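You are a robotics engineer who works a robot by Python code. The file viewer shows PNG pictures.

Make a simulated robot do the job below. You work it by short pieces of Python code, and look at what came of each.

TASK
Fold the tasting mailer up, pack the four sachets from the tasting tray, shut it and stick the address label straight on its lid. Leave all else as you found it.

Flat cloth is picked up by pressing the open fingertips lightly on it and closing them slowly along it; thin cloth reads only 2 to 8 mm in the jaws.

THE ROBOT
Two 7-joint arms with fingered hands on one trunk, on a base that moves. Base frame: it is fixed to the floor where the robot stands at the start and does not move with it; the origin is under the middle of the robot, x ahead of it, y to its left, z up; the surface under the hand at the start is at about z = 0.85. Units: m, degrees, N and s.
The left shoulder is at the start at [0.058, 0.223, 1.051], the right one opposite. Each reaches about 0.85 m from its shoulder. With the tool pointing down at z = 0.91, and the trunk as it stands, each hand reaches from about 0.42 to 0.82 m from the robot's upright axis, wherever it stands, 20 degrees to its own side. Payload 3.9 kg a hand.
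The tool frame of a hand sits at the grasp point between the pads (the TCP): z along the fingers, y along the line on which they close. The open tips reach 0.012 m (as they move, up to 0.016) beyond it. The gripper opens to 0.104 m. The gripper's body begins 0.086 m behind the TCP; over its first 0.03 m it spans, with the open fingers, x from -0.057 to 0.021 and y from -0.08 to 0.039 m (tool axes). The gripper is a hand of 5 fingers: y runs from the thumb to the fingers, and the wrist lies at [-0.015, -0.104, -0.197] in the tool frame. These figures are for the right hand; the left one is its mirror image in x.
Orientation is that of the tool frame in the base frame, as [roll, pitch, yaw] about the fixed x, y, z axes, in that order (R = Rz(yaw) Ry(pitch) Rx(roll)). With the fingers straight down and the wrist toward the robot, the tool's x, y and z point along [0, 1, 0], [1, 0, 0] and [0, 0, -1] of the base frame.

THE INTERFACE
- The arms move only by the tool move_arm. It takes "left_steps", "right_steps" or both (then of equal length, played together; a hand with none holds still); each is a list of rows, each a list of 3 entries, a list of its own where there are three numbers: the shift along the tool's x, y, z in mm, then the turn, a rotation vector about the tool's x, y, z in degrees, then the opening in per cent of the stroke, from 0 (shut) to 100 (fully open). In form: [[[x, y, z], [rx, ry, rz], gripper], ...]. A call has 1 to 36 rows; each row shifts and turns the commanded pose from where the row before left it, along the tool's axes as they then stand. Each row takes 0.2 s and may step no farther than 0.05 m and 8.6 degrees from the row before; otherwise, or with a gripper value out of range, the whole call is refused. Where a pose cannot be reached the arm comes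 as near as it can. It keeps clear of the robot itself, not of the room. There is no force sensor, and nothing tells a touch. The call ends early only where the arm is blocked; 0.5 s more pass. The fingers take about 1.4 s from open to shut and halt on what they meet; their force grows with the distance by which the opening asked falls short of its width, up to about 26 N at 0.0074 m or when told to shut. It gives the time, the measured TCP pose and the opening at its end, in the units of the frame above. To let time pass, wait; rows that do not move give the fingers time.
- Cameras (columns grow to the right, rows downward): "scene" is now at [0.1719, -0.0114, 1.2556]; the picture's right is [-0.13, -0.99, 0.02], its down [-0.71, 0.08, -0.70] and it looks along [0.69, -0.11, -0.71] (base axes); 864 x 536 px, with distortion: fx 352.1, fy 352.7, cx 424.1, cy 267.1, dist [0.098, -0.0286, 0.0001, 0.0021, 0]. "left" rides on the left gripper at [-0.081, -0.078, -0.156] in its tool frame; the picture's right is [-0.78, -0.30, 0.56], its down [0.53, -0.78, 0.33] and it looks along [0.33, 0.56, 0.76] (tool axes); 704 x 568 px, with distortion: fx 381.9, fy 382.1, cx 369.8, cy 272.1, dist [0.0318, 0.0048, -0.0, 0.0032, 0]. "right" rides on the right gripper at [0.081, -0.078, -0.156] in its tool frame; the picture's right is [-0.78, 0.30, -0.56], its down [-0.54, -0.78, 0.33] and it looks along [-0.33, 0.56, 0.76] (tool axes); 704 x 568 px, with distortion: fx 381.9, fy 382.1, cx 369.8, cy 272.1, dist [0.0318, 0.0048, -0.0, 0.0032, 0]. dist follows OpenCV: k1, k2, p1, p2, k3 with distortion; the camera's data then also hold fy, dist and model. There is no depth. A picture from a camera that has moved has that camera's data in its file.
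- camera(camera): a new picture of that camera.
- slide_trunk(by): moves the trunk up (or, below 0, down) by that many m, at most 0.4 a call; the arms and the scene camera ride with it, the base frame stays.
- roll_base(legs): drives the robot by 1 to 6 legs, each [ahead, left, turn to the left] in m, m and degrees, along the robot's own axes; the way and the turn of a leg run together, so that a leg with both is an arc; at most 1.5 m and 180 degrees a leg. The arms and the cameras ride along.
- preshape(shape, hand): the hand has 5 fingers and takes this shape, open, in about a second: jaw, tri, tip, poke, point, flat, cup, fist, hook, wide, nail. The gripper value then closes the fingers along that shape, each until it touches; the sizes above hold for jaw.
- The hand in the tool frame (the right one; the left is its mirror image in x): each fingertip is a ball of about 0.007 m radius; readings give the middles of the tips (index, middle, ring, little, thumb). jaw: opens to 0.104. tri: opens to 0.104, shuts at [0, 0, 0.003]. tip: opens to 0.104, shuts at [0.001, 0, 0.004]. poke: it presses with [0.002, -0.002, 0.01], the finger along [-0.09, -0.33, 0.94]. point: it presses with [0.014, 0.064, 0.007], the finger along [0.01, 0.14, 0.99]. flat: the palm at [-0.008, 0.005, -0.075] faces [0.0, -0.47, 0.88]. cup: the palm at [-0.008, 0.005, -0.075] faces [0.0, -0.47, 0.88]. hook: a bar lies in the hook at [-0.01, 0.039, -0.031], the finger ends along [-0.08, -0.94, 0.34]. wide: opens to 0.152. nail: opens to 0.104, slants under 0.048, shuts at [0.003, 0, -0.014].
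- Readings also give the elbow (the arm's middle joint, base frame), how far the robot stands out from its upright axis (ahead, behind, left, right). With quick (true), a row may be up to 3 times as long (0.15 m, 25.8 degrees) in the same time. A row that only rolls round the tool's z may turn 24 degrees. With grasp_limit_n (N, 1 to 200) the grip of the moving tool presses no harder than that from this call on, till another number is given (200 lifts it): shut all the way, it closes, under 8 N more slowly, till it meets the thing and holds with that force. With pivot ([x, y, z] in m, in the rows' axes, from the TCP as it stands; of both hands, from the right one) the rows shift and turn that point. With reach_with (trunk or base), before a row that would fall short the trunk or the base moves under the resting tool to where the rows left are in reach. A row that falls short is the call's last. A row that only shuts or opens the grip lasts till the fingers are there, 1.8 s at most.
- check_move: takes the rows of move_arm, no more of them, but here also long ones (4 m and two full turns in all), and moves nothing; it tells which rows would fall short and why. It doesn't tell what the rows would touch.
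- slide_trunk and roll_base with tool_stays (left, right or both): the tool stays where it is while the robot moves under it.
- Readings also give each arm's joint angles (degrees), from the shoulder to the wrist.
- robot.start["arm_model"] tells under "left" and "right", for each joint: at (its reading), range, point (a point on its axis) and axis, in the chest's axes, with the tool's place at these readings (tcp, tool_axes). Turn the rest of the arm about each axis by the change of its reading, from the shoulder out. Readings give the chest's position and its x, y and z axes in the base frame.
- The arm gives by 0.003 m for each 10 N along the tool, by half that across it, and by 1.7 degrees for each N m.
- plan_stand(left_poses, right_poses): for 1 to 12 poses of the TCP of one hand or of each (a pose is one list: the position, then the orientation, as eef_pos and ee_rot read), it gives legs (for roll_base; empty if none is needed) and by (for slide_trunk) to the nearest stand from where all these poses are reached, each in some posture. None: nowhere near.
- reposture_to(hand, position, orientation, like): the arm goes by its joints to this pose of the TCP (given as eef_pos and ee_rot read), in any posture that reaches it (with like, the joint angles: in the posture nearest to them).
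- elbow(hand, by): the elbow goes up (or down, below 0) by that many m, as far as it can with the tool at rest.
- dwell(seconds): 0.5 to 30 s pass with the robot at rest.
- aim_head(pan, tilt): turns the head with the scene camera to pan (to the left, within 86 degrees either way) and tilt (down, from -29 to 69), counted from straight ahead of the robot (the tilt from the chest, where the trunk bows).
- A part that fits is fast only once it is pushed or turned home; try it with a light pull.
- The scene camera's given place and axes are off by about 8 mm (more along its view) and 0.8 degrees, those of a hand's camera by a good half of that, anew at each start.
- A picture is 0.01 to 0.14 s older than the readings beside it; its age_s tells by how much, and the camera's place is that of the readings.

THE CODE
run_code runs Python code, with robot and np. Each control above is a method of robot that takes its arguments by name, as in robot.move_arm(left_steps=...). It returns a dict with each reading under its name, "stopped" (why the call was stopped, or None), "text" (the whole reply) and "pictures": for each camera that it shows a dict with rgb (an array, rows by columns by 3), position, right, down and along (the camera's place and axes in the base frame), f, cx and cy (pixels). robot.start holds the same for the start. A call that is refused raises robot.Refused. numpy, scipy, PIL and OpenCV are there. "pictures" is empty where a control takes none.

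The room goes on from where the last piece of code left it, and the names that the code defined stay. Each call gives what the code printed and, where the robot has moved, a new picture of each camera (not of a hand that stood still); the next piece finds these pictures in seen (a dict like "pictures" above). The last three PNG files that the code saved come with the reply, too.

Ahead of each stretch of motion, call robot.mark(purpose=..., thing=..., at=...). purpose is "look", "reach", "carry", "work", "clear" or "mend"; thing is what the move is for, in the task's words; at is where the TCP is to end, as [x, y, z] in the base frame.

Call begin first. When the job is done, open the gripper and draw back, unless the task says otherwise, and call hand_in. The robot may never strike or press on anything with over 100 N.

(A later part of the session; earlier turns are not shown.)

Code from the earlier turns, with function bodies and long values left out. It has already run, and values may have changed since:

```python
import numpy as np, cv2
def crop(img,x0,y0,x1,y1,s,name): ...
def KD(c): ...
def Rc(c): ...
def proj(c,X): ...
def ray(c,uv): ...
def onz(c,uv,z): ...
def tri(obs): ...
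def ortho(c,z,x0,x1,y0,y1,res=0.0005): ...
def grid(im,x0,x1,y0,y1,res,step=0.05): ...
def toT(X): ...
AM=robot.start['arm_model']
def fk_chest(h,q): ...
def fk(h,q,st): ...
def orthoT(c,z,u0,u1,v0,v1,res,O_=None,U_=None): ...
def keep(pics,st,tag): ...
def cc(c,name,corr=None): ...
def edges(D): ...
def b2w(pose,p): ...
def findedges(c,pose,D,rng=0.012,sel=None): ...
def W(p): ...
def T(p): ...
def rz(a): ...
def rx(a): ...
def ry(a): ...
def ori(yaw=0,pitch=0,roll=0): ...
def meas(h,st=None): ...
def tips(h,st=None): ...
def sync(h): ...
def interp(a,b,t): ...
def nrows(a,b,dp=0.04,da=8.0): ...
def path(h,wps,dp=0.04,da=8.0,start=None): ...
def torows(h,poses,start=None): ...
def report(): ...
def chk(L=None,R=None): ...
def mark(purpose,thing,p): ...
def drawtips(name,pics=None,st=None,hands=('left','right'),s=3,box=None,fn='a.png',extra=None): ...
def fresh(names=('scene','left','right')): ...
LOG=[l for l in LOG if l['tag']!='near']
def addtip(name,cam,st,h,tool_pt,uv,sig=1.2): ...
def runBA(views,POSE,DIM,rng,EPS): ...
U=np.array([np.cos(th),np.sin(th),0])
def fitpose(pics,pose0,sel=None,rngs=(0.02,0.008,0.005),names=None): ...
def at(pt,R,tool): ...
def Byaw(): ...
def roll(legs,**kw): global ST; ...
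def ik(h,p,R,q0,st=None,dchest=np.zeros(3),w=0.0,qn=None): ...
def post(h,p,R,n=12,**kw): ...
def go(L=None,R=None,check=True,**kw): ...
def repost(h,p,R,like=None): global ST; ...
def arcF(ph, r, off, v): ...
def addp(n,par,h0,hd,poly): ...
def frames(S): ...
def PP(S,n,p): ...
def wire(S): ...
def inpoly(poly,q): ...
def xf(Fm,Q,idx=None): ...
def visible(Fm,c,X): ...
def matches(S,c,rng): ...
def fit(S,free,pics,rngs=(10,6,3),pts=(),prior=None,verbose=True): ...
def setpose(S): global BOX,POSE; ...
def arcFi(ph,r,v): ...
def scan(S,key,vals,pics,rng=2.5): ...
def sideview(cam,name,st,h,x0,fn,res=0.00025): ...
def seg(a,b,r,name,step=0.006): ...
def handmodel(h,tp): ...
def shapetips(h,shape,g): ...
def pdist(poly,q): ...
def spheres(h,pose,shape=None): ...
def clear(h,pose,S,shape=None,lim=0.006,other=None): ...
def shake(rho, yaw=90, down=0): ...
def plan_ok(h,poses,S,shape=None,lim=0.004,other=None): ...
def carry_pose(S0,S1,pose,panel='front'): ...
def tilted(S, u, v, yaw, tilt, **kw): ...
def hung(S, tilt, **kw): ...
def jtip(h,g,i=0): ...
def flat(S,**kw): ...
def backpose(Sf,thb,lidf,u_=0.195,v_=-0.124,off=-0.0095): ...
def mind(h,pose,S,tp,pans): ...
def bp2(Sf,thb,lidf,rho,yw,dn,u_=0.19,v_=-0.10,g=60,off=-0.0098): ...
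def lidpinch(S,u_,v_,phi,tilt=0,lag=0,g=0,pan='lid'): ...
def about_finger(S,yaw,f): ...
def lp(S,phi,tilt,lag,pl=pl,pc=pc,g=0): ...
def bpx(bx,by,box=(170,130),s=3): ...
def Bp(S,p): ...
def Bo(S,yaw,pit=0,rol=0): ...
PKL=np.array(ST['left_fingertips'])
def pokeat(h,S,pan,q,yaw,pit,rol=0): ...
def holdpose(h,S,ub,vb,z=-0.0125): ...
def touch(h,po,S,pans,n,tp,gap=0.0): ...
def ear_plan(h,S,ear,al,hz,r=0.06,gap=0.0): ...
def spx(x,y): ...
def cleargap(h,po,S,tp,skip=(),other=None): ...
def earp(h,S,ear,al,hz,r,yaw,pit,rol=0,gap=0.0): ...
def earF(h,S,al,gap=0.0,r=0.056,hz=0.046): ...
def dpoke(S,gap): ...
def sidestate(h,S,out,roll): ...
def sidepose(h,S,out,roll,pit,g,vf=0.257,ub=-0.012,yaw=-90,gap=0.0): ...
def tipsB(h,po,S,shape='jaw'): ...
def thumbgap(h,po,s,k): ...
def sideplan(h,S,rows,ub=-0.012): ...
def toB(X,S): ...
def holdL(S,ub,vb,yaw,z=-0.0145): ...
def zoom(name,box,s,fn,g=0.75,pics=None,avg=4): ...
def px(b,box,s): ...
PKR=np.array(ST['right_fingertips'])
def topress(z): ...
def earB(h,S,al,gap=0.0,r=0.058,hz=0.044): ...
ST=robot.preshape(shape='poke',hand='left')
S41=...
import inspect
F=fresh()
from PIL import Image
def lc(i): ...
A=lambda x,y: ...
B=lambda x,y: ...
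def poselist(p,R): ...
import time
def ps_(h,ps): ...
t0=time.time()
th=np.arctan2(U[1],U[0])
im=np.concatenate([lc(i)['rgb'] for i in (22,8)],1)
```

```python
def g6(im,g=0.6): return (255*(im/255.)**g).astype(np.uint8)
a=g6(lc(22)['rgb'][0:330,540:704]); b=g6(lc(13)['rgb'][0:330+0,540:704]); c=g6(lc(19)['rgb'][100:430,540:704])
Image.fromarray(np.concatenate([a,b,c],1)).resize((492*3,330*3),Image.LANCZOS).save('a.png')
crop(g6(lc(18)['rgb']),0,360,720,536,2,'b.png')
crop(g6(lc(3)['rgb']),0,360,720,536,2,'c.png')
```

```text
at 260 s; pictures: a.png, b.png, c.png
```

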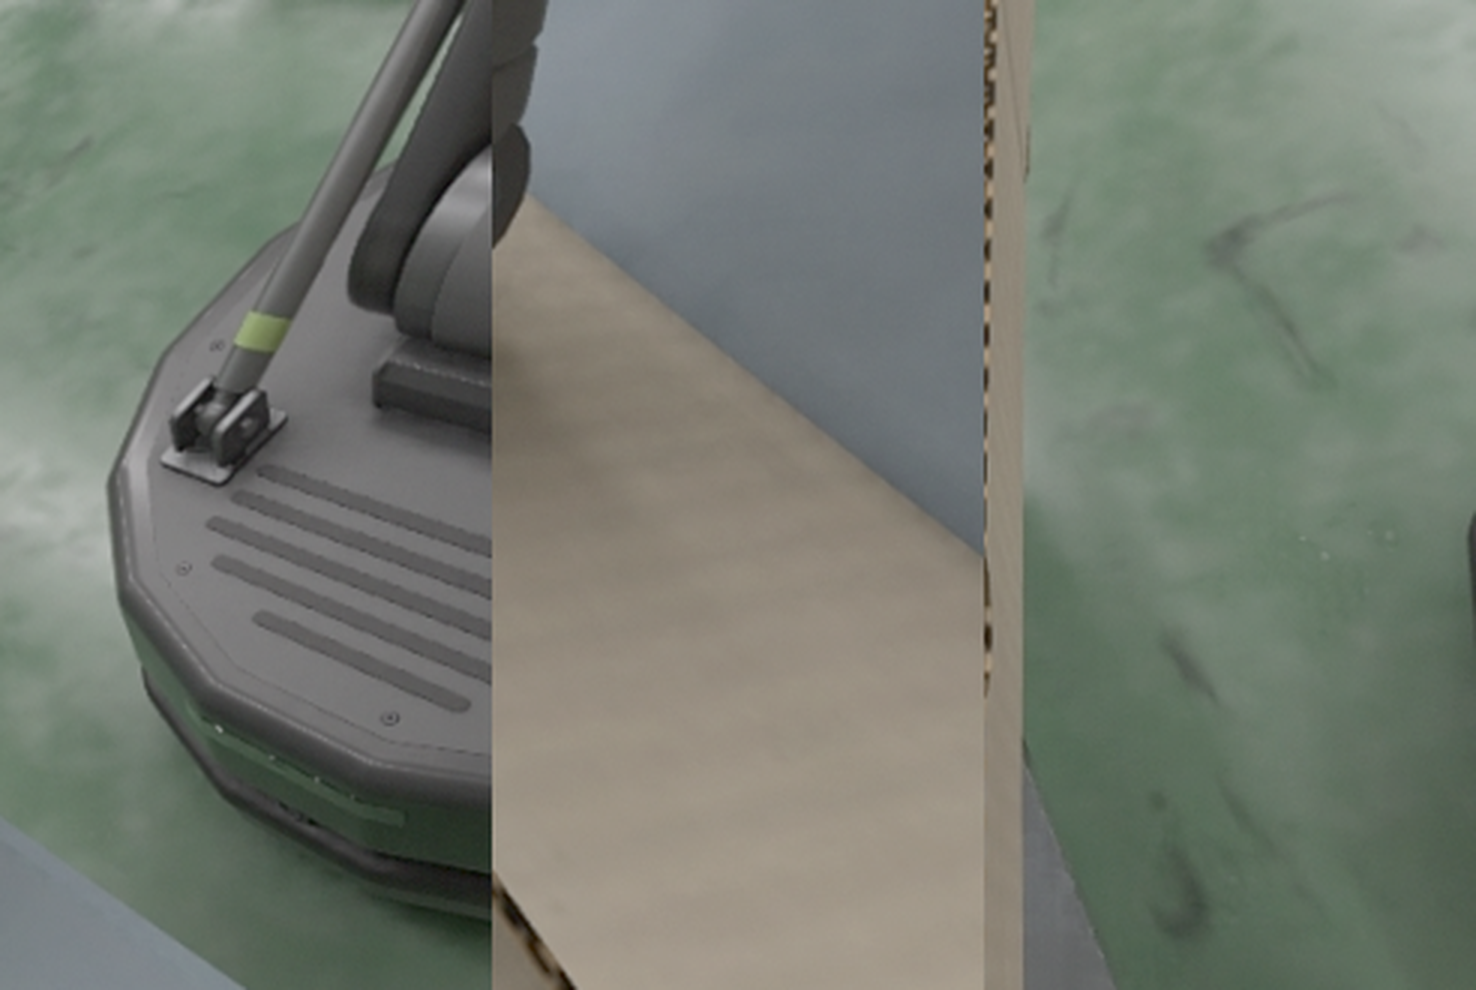

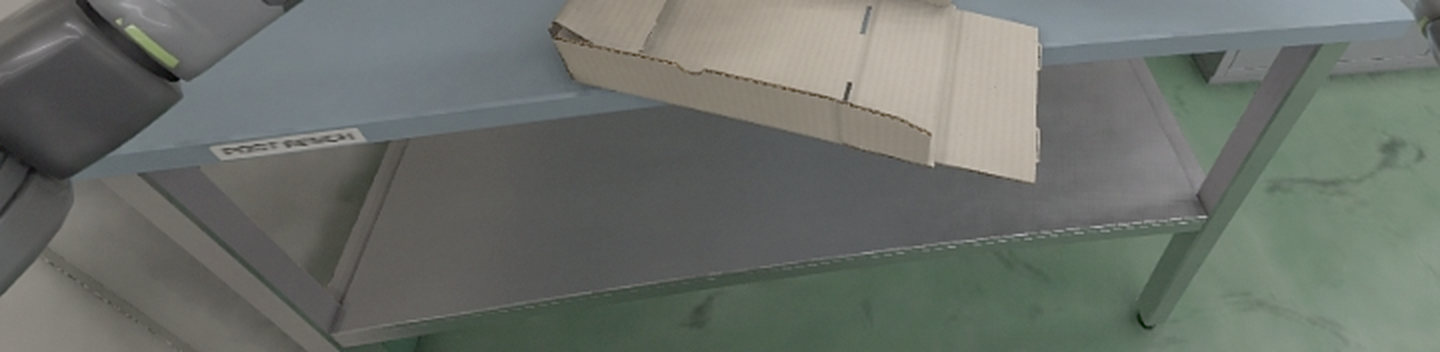

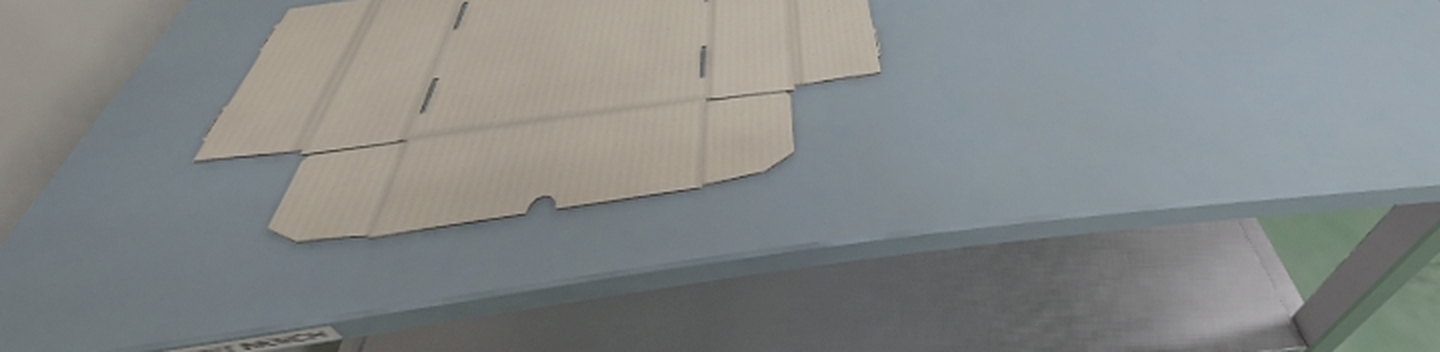

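```python
c=lc(18)
foot=T(onz(c,(1147/2,360+328/2),0.0)); print('foot',foot)
for z in (0.2,0.25,0.3,0.35):
    print(z,T(onz(c,(1208/2,360+215/2),z)).round(3),T(onz(c,(332/2,360+330/2),z)).round(3),T(onz(c,(1200/2,360+230/2),z)).round(3))
print('bench edge',T(onz(c,(1400/2,360+20/2),0.85)).round(3), T(onz(cc(F['scene'],'scene'),(708,370),0.85)).round(3))
c=lc(22); x,y,hd=LOG[22]['st']['robot x, y, heading']
def torob(X): return ((X[:,:2]-[x,y])@rz(hd)[:2,:2]).round(3)
top=[(110,480),(120,600),(200,700),(370,785),(490,800),(160,355),(275,235)]
bot=[(145,690),(225,800),(375,890),(490,915)]
for z in (0.15,0.2,0.25,0.3):
    print(z,[torob(onz(c,(540+a/3,b/3),z))[0].tolist() for a,b in top],'strut',torob(onz(c,(540+220/3,440/3),z)),'pivot',torob(onz(c,(540+378/3,405/3),z)))
for z in (0.03,0.06): print('bot',z,[torob(onz(c,(540+a/3,b/3),z))[0].tolist() for a,b in bot])
```

```text
foot [[-0.18653935 -0.79870685 -0.85      ]]
0.2 [[-0.11  -0.889 -0.65 ]] [[-0.096  0.433 -0.65 ]] [[-0.129 -0.865 -0.65 ]]
0.25 [[-0.129 -0.863 -0.6  ]] [[-0.117  0.406 -0.6  ]] [[-0.148 -0.839 -0.6  ]]
0.3 [[-0.149 -0.837 -0.55 ]] [[-0.137  0.379 -0.55 ]] [[-0.167 -0.814 -0.55 ]]
0.35 [[-0.169 -0.81  -0.5  ]] [[-0.157  0.351 -0.5  ]] [[-0.186 -0.789 -0.5  ]]
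bench edge [[-0.215 -0.818  0.   ]] [[-0.217 -0.831  0.   ]]
0.15 [[0.103, -0.274], [0.185, -0.193], [0.224, -0.094], [0.223, 0.022], [0.199, 0.074], [-0.006, -0.321], [-0.124, -0.32]] strut [[ 0.044 -0.227]] pivot [[-0.016 -0.156]]
0.2 [[0.127, -0.242], [0.204, -0.167], [0.241, -0.073], [0.24, 0.037], [0.217, 0.085], [0.024, -0.287], [-0.087, -0.286]] strut [[ 0.071 -0.199]] pivot [[ 0.014 -0.132]]
0.25 [[0.15, -0.211], [0.223, -0.14], [0.258, -0.053], [0.257, 0.051], [0.235, 0.096], [0.054, -0.253], [-0.051, -0.252]] strut [[ 0.098 -0.17 ]] pivot [[ 0.045 -0.107]]
0.3 [[0.174, -0.18], [0.242, -0.114], [0.275, -0.032], [0.274, 0.065], [0.254, 0.107], [0.084, -0.219], [-0.014, -0.218]] strut [[ 0.125 -0.142]] pivot [[ 0.076 -0.083]]
bot 0.03 [[0.197, -0.183], [0.243, -0.075], [0.246, 0.04], [0.223, 0.096]]
bot 0.06 [[0.207, -0.169], [0.251, -0.064], [0.254, 0.047], [0.232, 0.101]]
at 260 s; pictures: none, as the robot has not moved
```

```python
c=cc(F['scene'],'scene')
print('cabinet',[T(onz(c,uv,0.0))[0].round(2).tolist() for uv in [(620,398),(700,394),(800,387),(864,340)]])
c=lc(22)
# strut direction if in plane y=-0.17
x,y,hd=LOG[22]['st']['robot x, y, heading']
for z in (0.35,0.45,0.55,0.65): print('strut',z,torob(onz(c,(540+440/3,0),z)))
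def pressp(h,S,z,vb=0.116,ub=-0.063,yaw=45,pit=23):
    sg=-1 if h=='left' else 1
    R_=Bo(S,sg*yaw,pit); tp=(PKL if h=='left' else PKR)[0]
    return [at(Bp(S,[ub,sg*vb,z]),R_,tp),R_,0]
def ikp(h,po,q0=None,**k):
    q,e,el,wr,m=ik(h,po[0],po[1],ST[h+'_joint angles'] if q0 is None else q0,**k); print(h,'q',q.round(0),'err',round(e,1),'elbow',el.round(2),'margin',round(m)); return q
for dy in (0,10,19):
    S=dict(S41,yaw=S41['yaw']+dy); print('yaw',S['yaw'])
    ikp('left',pressp('left',S,0.09))
    for po,s in sideplan('left',S,[(88,128,12,None,0.252,-84),(90,175,4,None,0.268,-87)],ub=-0.008): ikp('left',po)
    ikp('right',pressp('right',S,0.09))
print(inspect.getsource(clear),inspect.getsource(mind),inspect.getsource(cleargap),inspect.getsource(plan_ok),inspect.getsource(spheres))
```

```text
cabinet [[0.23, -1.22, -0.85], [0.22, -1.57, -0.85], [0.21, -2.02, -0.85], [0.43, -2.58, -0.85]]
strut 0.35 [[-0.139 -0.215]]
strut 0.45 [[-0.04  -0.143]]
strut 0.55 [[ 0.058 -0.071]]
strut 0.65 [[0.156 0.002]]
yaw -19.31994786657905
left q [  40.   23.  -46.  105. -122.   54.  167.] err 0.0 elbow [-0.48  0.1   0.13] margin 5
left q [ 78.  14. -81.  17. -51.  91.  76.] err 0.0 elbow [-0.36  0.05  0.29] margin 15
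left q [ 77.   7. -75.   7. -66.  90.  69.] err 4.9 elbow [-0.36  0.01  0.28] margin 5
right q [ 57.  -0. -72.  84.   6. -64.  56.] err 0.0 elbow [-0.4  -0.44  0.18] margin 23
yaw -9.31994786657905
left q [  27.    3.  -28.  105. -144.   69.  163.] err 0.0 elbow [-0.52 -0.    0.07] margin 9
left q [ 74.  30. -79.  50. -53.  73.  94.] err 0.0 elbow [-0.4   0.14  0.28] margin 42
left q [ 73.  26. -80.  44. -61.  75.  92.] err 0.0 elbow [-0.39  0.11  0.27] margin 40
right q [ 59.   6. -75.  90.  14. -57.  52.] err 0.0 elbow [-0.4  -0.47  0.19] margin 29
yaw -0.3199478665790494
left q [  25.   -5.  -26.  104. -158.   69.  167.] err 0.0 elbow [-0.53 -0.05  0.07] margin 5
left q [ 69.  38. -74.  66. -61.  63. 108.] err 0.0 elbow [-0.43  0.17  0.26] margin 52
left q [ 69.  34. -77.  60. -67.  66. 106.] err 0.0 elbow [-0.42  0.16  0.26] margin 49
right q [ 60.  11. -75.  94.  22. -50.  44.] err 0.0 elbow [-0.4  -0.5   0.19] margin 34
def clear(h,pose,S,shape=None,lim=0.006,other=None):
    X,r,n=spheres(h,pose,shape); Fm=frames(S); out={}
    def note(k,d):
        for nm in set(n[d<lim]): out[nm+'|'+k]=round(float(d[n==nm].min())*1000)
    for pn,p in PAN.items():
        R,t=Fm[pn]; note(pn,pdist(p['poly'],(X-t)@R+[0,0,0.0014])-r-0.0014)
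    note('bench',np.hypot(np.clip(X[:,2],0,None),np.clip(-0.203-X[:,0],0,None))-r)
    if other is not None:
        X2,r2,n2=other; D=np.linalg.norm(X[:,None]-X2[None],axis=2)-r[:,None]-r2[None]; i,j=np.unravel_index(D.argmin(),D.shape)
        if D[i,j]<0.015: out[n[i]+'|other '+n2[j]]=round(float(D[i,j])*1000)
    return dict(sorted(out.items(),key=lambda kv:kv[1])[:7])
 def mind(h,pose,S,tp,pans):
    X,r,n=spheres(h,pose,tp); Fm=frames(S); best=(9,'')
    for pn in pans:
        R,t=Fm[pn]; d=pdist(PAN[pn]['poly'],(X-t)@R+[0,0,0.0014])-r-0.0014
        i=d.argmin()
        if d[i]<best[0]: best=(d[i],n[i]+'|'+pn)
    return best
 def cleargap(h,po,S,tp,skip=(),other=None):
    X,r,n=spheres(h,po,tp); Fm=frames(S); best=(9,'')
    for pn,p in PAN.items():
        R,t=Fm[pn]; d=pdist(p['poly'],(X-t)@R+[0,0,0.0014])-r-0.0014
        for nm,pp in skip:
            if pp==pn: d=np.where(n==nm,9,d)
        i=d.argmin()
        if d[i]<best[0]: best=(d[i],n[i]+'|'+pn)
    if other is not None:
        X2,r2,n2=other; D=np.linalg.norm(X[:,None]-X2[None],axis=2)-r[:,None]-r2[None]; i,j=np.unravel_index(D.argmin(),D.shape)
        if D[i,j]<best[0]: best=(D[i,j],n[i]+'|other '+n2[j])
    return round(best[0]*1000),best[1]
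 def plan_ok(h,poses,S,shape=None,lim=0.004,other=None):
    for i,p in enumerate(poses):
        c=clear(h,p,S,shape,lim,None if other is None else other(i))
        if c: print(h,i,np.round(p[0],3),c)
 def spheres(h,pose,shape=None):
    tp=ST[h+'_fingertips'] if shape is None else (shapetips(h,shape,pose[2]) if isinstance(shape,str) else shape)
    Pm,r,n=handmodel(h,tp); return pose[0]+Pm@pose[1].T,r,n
at 260 s; pictures: none, as the robot has not moved
```

```python
def ikq(h,po,q0,**k): return ik(h,po[0],po[1],q0,**k)
qL=np.array(ST['left_joint angles']); qR=np.array(ST['right_joint angles'])
PR0=[*meas('right')[:2],0]
for dy,du,dv in [(0,0,0),(0,-0.04,0),(0,-0.04,-0.04),(5,-0.03,-0.04),(8,0,-0.04),(8,-0.03,-0.08),(15,0,-0.08)]:
    S=dict(S41,yaw=S41['yaw']+dy,u=S41['u']+du,v=S41['v']+dv); pr=carry_pose(S41,S,PR0,'base'); o=[]
    for yaw,pit in((45,23),(52,20)):
        po=pressp('left',S,0.085,yaw=yaw,pit=pit); q,e,el,wr,m=ikq('left',po,qL); o.append((int(m),int(q[6]),cleargap('left',po,S,PKL,skip=[('index','stripR'),('index','inR'),('index','outR')],other=spheres('right',pr))))
    po=sideplan('left',S,[(90,175,4,None,0.268,-87)],ub=-0.008)[0][0]; q,e,el,wr,m=ikq('left',po,qL)
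    q2,e2,el2,wr2,m2=ikq('right',pressp('right',S,0.085),qR)
    q3,e3,el3,wr3,m3=ikq('right',pr,qR)
    print(dy,du,dv,o,'rollL',int(m),round(e),'pressR',int(m2),int(q2[5]),'pinchR',int(m3))
print(AM['left']['range'])
```

```text
0 0 0 [(8, 163, (1, 'index3|inR')), (4, 167, (1, 'index3|inR'))] rollL 5 5 pressR 22 -63 pinchR 52
0 -0.04 0 [(7, 164, (1, 'index3|inR')), (4, 167, (1, 'index3|inR'))] rollL 35 0 pressR 23 -69 pinchR 48
0 -0.04 -0.04 [(8, 163, (1, 'index3|inR')), (8, 163, (1, 'index3|inR'))] rollL 37 0 pressR 29 -69 pinchR 48
5 -0.03 -0.04 [(10, 161, (1, 'index3|inR')), (5, 166, (1, 'index3|inR'))] rollL 41 0 pressR 32 -64 pinchR 49
8 0 -0.04 [(8, 163, (1, 'index3|inR')), (8, 163, (1, 'index3|inR'))] rollL 38 0 pressR 33 -58 pinchR 47
8 -0.03 -0.08 [(6, 165, (1, 'index3|inR')), (7, 164, (1, 'index3|inR'))] rollL 45 0 pressR 37 -61 pinchR 46
15 0 -0.08 [(1, 170, (1, 'index3|inR')), (3, 168, (1, 'index3|inR'))] rollL 46 0 pressR 41 -52 pinchR 41
[[-66.0, 170.0], [-23.0, 147.0], [-147.0, 147.0], [2.0, 144.0], [-164.0, 164.0], [-115.0, 115.0], [-172.0, 172.0]]
at 260 s; pictures: none, as the robot has not moved
```

```python
def robT(st=None):
    st=ST if st is None else st
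    x,y,hd=st['robot x, y, heading']; return np.r_[T(np.array([x,y,0.85]))[:2],hd-np.degrees(th)]
def legto(u,v,hd):
    r=robT(); D=(np.array([u-r[0],v-r[1],0])@rz(r[2]))[:2]; t=hd-r[2]; a=np.radians(t)/2
    d=(rz(-t/2)[:2,:2]@D)/(np.sinc(a/np.pi)); return [round(float(d[0]),4),round(float(d[1]),4),round(float(t),2)]
def moveS(S,r0,r1):
    p=rz(r1[2]-r0[2])@np.array([S['u']-r0[0],S['v']-r0[1],0]); return dict(S,u=r1[0]+p[0],v=r1[1]+p[1],yaw=S['yaw']+r1[2]-r0[2])
r0=robT(); r1=np.array([-0.515,-0.455,-15]); leg=legto(*r1); print(r0,leg)
Sx=moveS(S41,r0,r1); print(Sx['u'],Sx['v'],Sx['yaw'])
mark('carry','tasting mailer',carry_pose(S41,Sx,PR0,'base')[0])
roll([leg]); report()
S42=moveS(S41,r0,robT()); F=fresh()
drawtips('scene',pics=F,box=(250,170,560,440),s=4,fn='a.png',extra=wire(S42))
```

```text
[-0.691533   -0.23200958  0.42375212] [0.204, -0.1994, -15.42]
0.027987170707325593 -0.5624600697541295 -34.74369998676963
robot [-0.516 -0.457  0.   ] -15.876247879809423 [0.594, 0.353, 0.479, 0.452]
left poke p [ 0.0151 -0.5251  0.1164] err mm [0. 0. 0.] rot [0. 0. 0.] w 0.0001 elbow [-0.14 -0.15  0.27] q [69.7, 36.0, -66.8, 85.8, -88.4, 59.7, 150.4]
   tips tool [[-1.4, 1.5, 3.4], [8.3, -3.6, -46.6], [25.7, -7.3, -55.3], [36.9, -8.0, -61.2], [-6.4, -3.2, -41.1]]
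   tips bench [[13.8, -527.1, 113.2], [22.7, -516.0, 162.4], [39.7, -510.3, 170.7], [50.8, -508.2, 176.5], [8.1, -517.9, 156.9]]
right jaw p [-0.0511 -0.6669  0.0257] err mm [0. 0. 0.] rot [0. 0. 0.] w 0.0114 elbow [-0.38 -0.88  0.17] q [49.8, 29.6, -51.0, 85.7, 76.0, -65.9, -36.0]
   tips tool [[5.1, 13.8, 4.0], [-11.2, 13.2, 3.1], [-26.8, 13.4, -0.8], [-42.1, 12.0, -11.8], [0.5, -4.8, 0.5]]
   tips bench [[-47.9, -652.4, 22.6], [-34.5, -661.7, 23.5], [-21.3, -670.1, 27.5], [-9.6, -680.1, 38.4], [-54.1, -670.7, 24.9]]
at 263 s; pictures: scene, right, left, a.png
```

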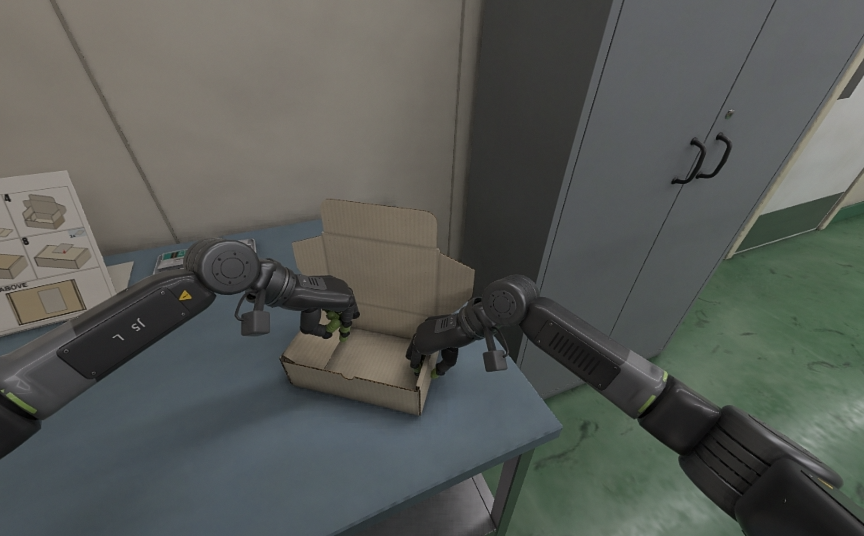

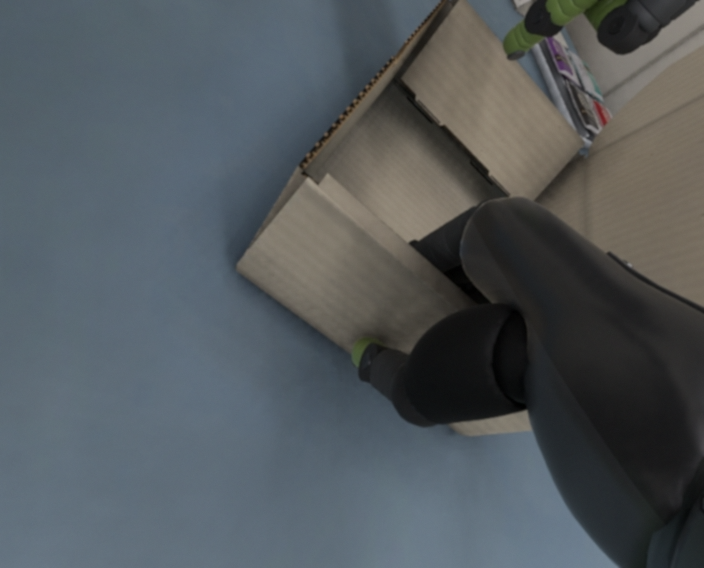

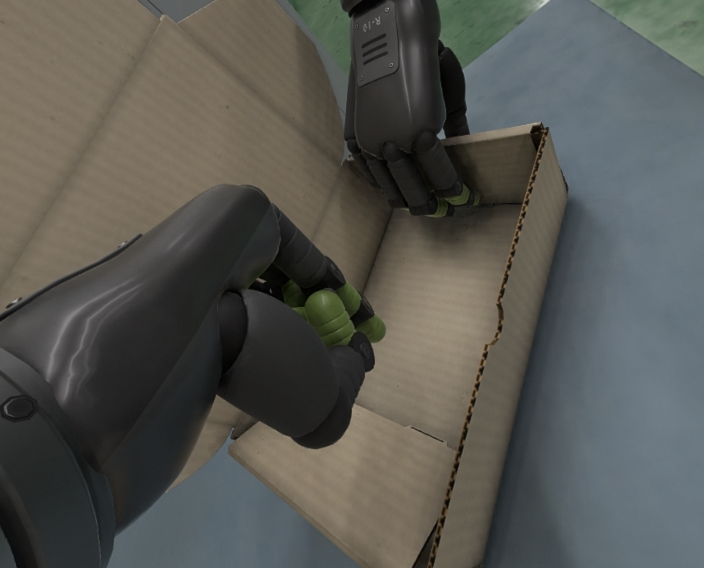

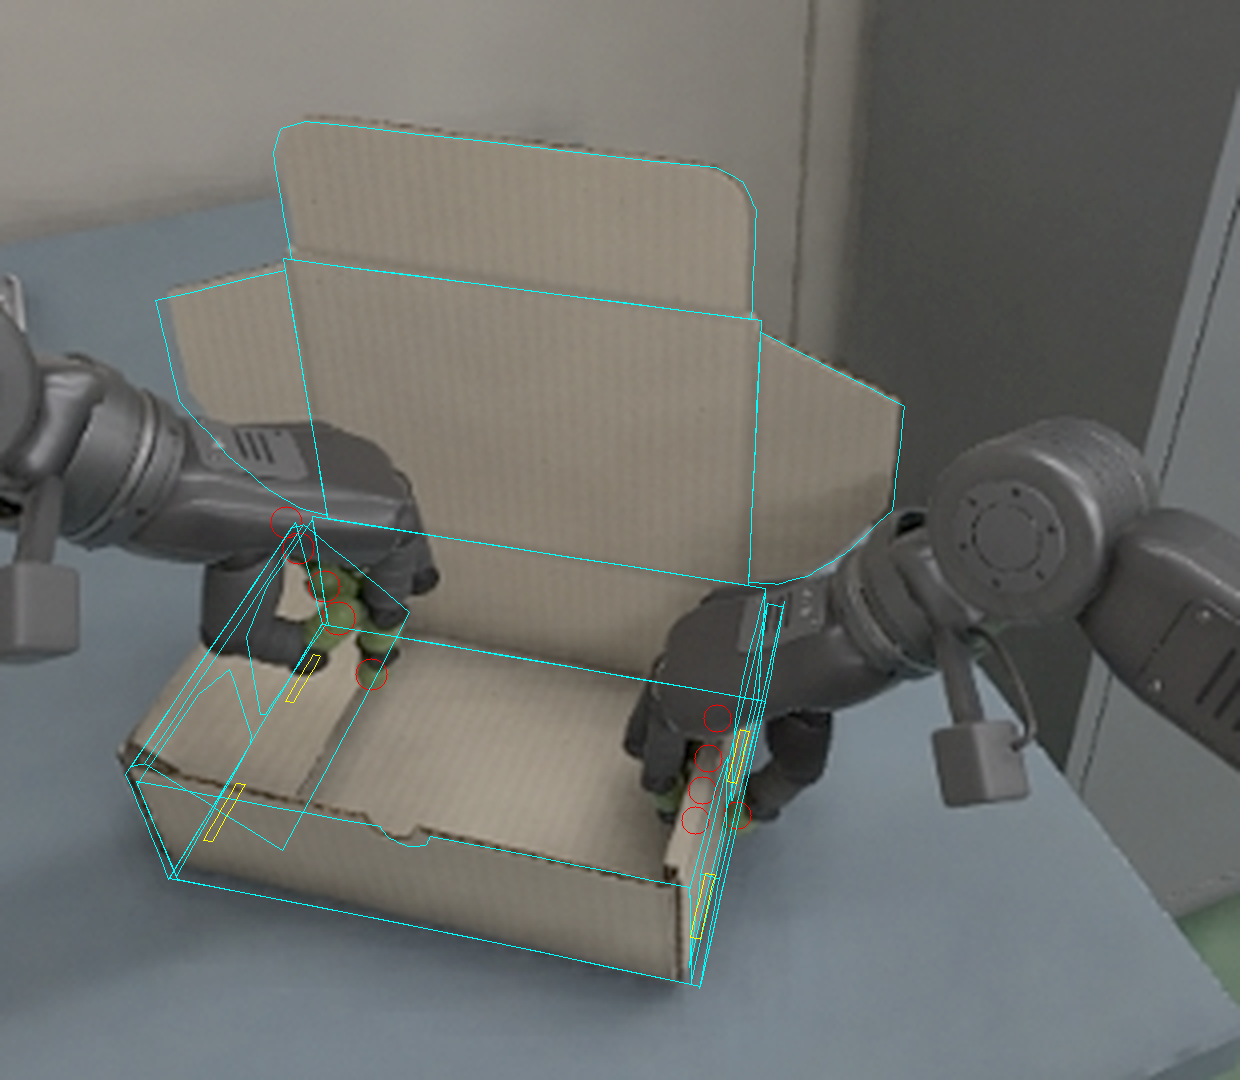

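```python
S42=fit(S42,['u','v','yaw','z','rol','front','back','lid','outR','outL','inL','dustL','dustR'],F,rngs=(10,6,3))
drawtips('left',pics=F,box=(200,0,620,568),s=2,fn='a.png',extra=wire(S42))
drawtips('right',pics=F,box=(200,0,620,460),s=3,fn='b.png',extra=wire(S42))
drawtips('scene',pics=F,box=(250,170,560,440),s=4,fn='c.png',extra=wire(S42))
print(toB(W(tips('right')),S42).round(4))
```

```text
([('scene', 291, 0.55), ('left', 168, 0.31), ('right', 151, 0.43)], [])
{'u': (0.0308, 0.2), 'v': (-0.5706, 0.2), 'yaw': (-37.5, 0.1), 'z': (0.0028, 0.2), 'rol': (0.0, 0.1), 'front': (88.1, 0.2), 'back': (85.9, 1.0), 'lid': (0.5, 1.3), 'outR': (85.0, 0.3), 'outL': (87.0, 0.3), 'inL': (70.2, 0.6), 'dustL': (1.0, 1.3), 'dustR': (3.3, 1.7)}
[[-0.0127 -0.1128  0.0226]
 [ 0.0036 -0.112   0.0235]
 [ 0.0191 -0.1107  0.0275]
 [ 0.0345 -0.1115  0.0384]
 [-0.0065 -0.1311  0.0249]]
at 263 s; pictures: a.png, b.png, c.png
```

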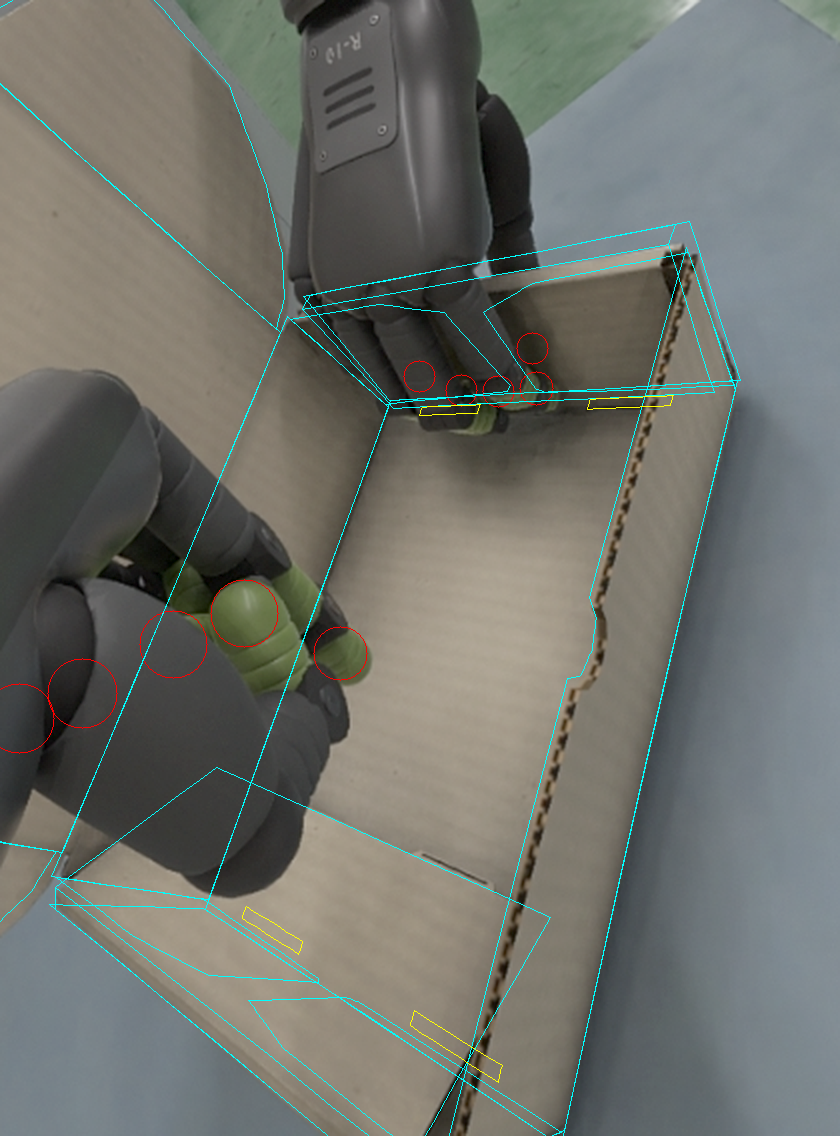

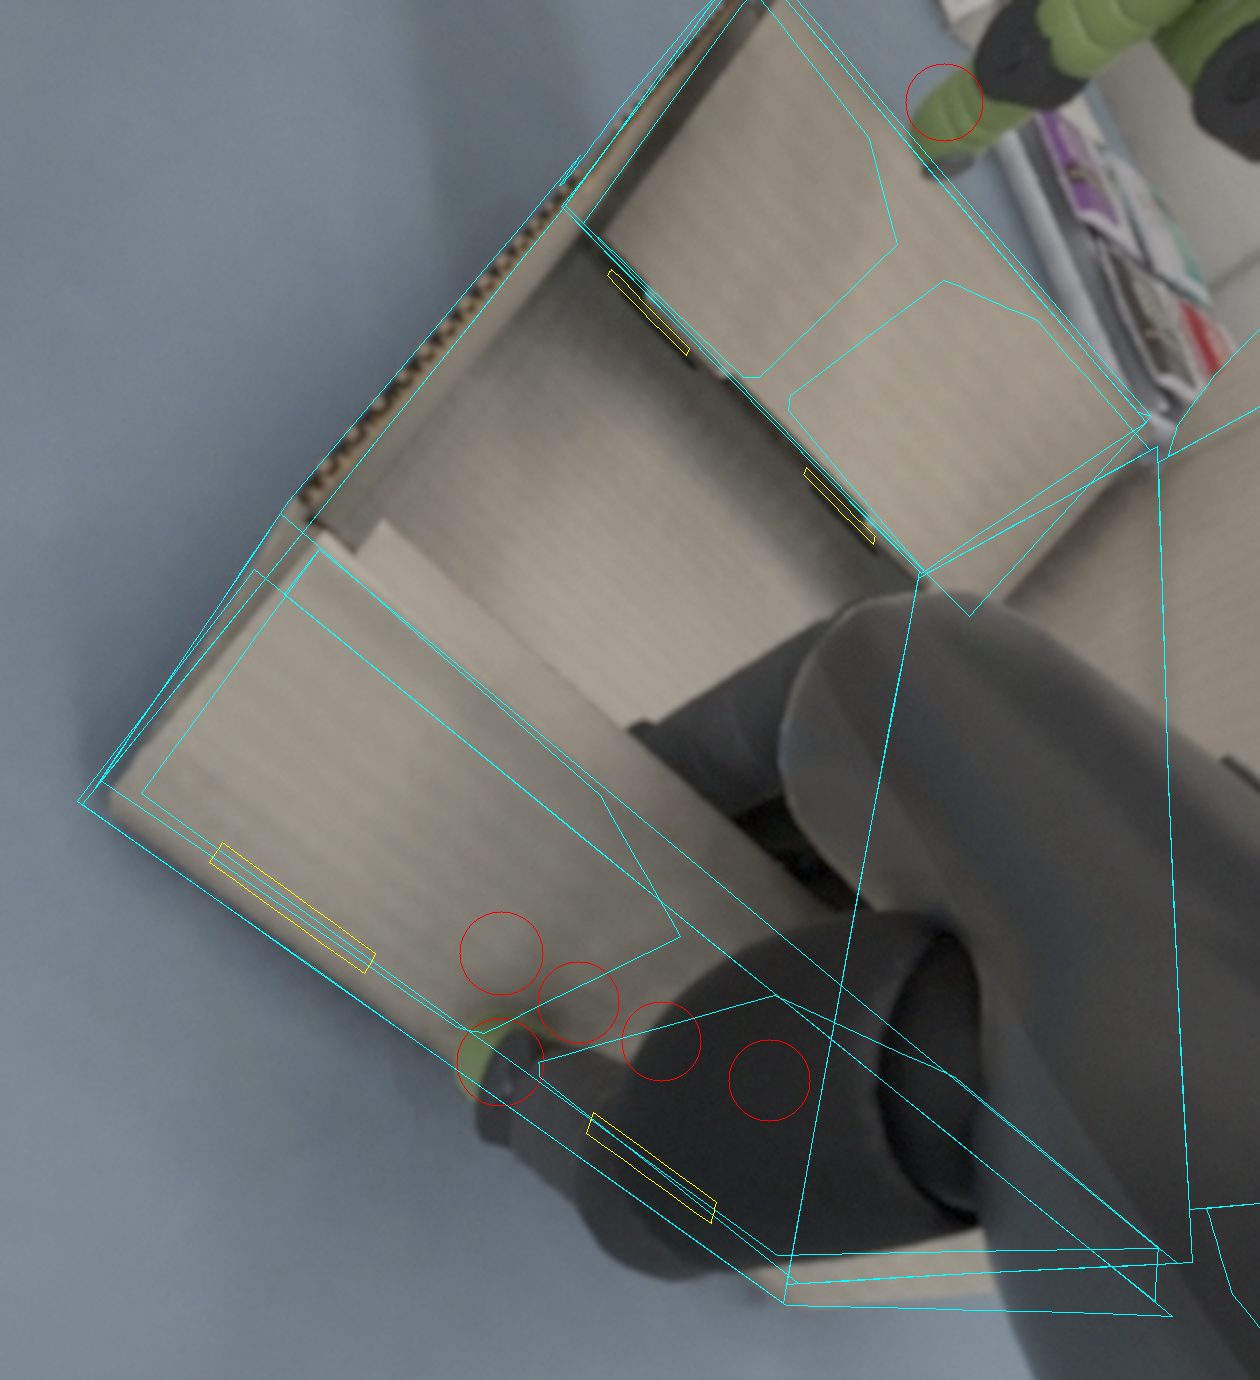

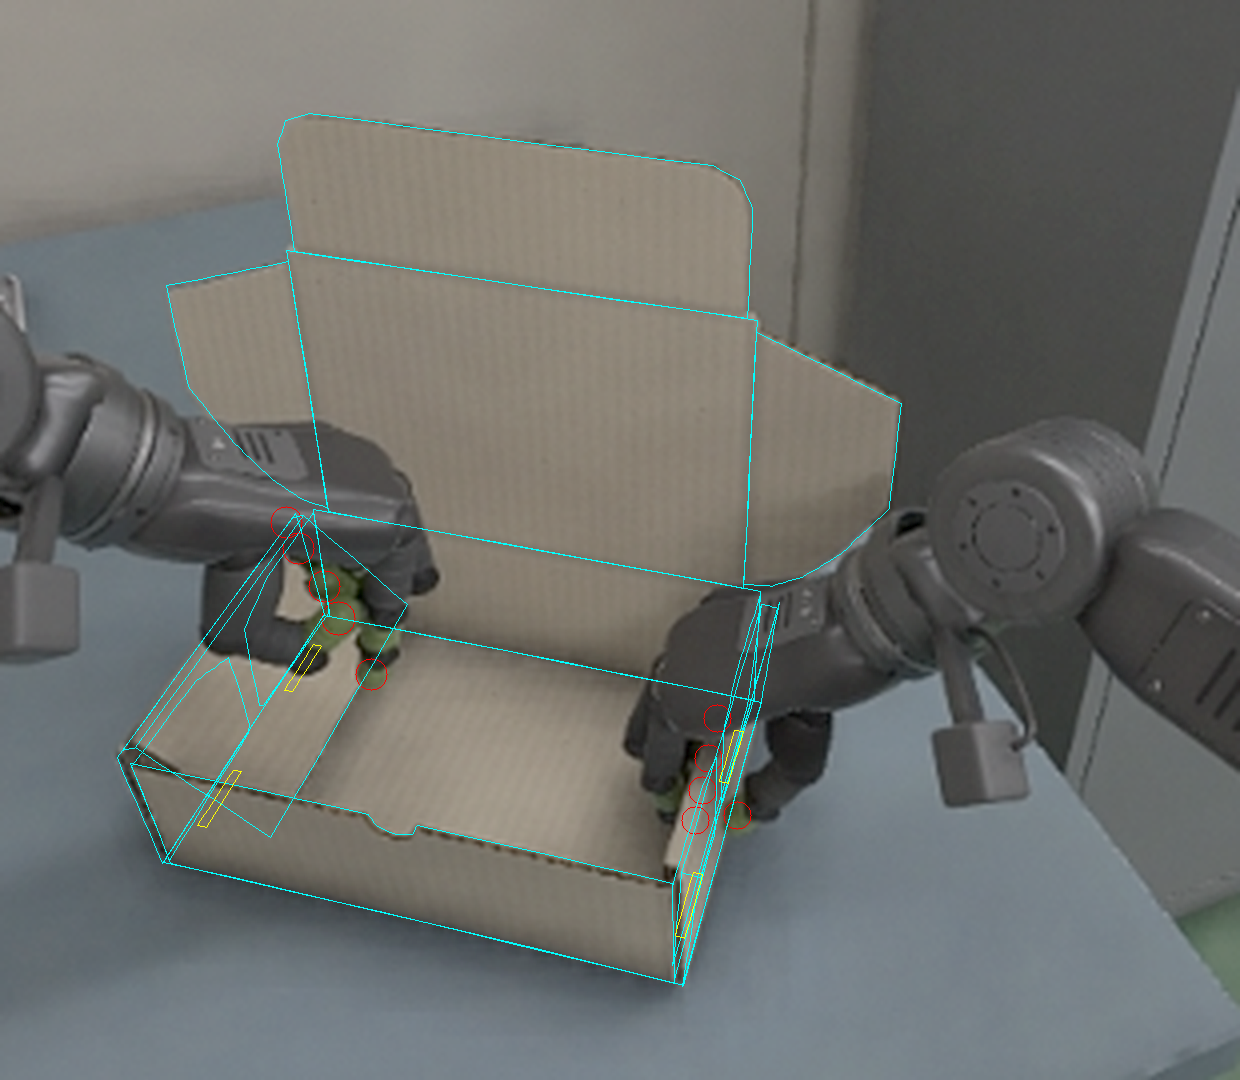

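```python
zoom('left',(505,105,565,165),16,'a.png')
zoom('right',(285,150,355,220),14,'b.png')
```

```text
at 263 s; pictures: a.png, b.png
```

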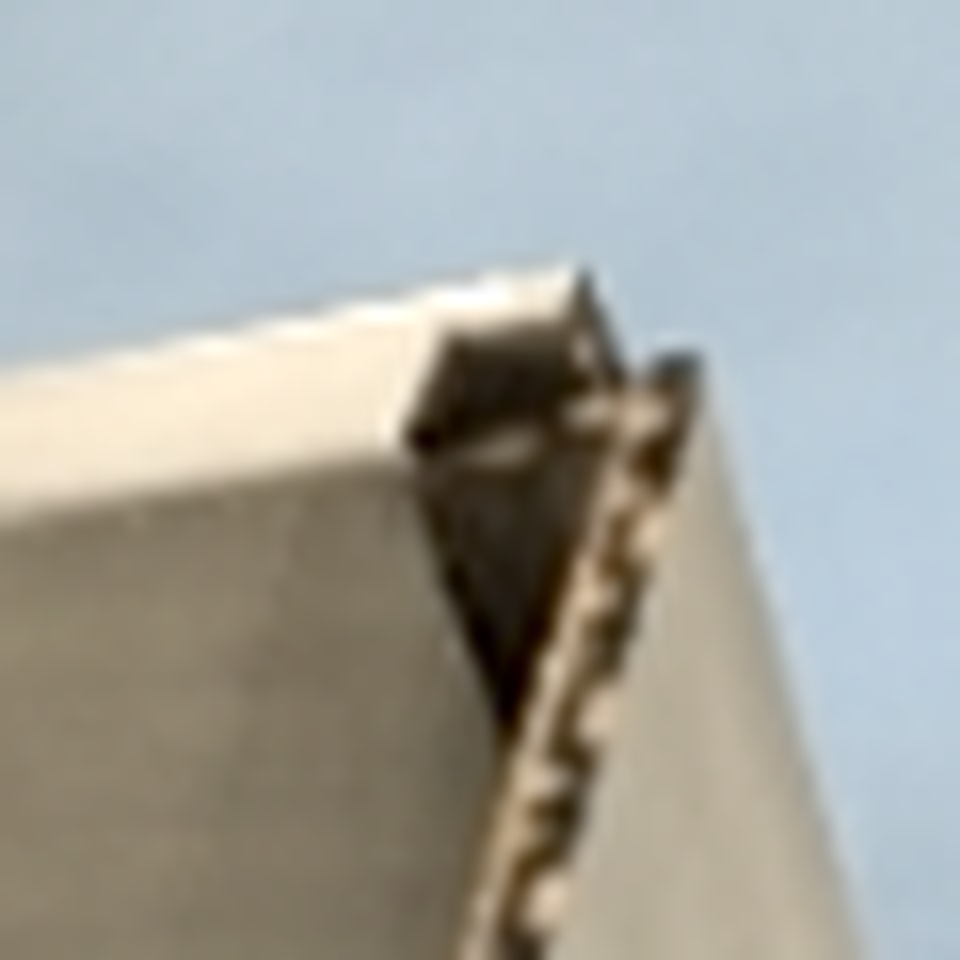

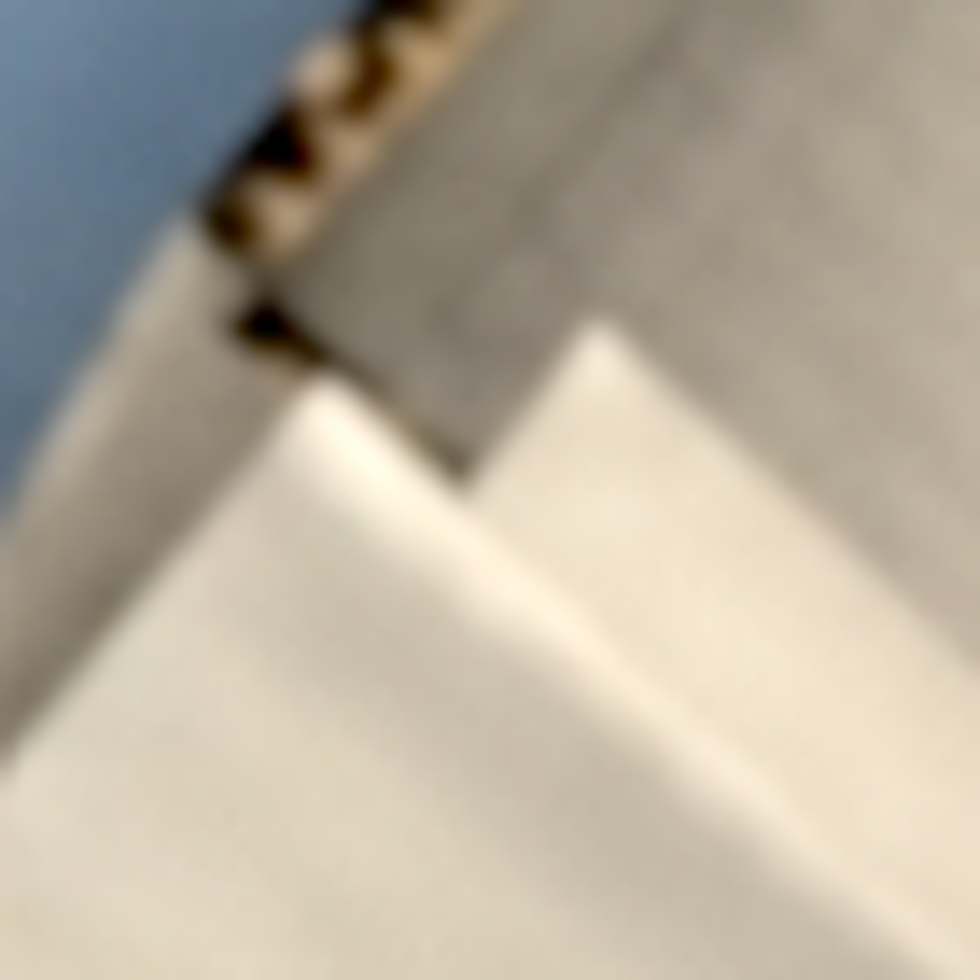

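```python
cl,cr=cc(F['left'],'left'),cc(F['right'],'right')
A=lambda x,y:(505+x/16-0.5,105+y/16-0.5); B=lambda x,y:(285+x/14-0.5,150+y/14-0.5)
def tr(*a):
    X=tri(list(a)); return X[0] if isinstance(X,tuple) else X
for k,a,b in [('outer top',A(585,265),B(315,385)),('strip outer',A(452,335),B(465,500)),('strip inner',A(402,445),B(598,320)),('front wall top outer',A(703,355),B(195,205))]:
    X=tr((cl,a),(cr,b)); print(k,toB(X,S42).round(4),(proj(cl,X)[0]-a).round(1),(proj(cr,X)[0]-b).round(1))
print(toB(cl['position'],S42).round(3),toB(cr['position'],S42).round(3))
```

```text
outer top [-0.0791 -0.122   0.0781] [-3.4  0.6] [-5.2 -2.1]
strip outer [-0.0746 -0.1208  0.0772] [-3.1  0.5] [-4.7 -1.8]
strip inner [-0.0747 -0.1146  0.0788] [-3.2  0.4] [-4.7 -1.8]
front wall top outer [-0.0837 -0.1183  0.0766] [-3.2  0.6] [-4.7 -2. ]
[-0.165  0.048  0.259] [-0.078 -0.217  0.17 ]
at 263 s; pictures: none, as the robot has not moved
```

```python
S42=dict(S42,outR=91.5,stripR=79,inR=102.5)
PR0=[*meas('right')[:2],0]; oth=spheres('right',PR0)
po=pressp('left',S42,0.096,vb=0.114,ub=-0.062)
L=path('left',[(po[0],po[1],0)],dp=0.03)
for p in L: print(np.round(p[0],3),cleargap('left',p,S42,PKL,other=oth))
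print(clear('left',pressp('left',S42,0.083,vb=0.114,ub=-0.062),S42,PKL,lim=0.012,other=oth))
mark('reach','tasting mailer: top of the right side wall',po[0])
go(L=L); F=fresh()
print(toB(W(tips('left')),S42).round(4)[0])
zoom('left',(250,200,500,450),4,'a.png'); zoom('right',(220,40,470,290),4,'b.png')
```

```text
[-0.005 -0.545  0.113] (41, 'index3|front')
[-0.025 -0.564  0.109] (36, 'index3|front')
[-0.045 -0.583  0.106] (30, 'index3|front')
[-0.065 -0.603  0.102] (22, 'middle1|other palm')
[-0.085 -0.622  0.099] (8, 'index3|stripR')
{'index3|stripR': -5, 'index3|inR': -4, 'index3|earFR': 3, 'index3|outR': 3, 'index2|stripR': 9, 'middle1|other palm': 9, 'index2|inR': 11}
t 264.5
left poke p [-0.086  -0.6242  0.0991] err mm [-1.3 -1.9  0.1] rot [ 0.1 -0.2 -0.1] w 0.0001 elbow [-0.18 -0.16  0.18] q [51.6, 30.6, -60.5, 104.4, -114.3, 43.7, 172.2]
   tips tool [[-1.4, 1.5, 3.4], [8.3, -3.6, -46.6], [25.7, -7.3, -55.3], [36.9, -8.0, -61.2], [-6.4, -3.2, -41.1]]
   tips bench [[-87.0, -627.1, 96.6], [-80.4, -601.8, 140.6], [-64.0, -592.8, 147.1], [-53.3, -588.4, 152.2], [-94.7, -606.2, 135.7]]
right jaw p [-0.0511 -0.667   0.0253] err mm [ 0.  -0.1 -0.4] rot [0.  0.1 0.1] w 0.0103 elbow [-0.38 -0.88  0.18] q [49.8, 29.5, -51.0, 85.6, 76.0, -65.9, -36.0]
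   tips tool [[7.3, 13.8, 3.9], [-10.9, 12.5, 3.6], [-26.9, 12.6, -1.1], [-42.1, 12.0, -11.8], [0.9, -4.0, 0.0]]
   tips bench [[-49.7, -651.3, 22.3], [-35.0, -662.2, 22.6], [-21.7, -671.0, 27.3], [-9.6, -680.2, 37.9], [-54.0, -669.9, 25.0]]
[-0.0592 -0.1165  0.0966]
at 265 s; pictures: scene, left, a.png, b.png
```

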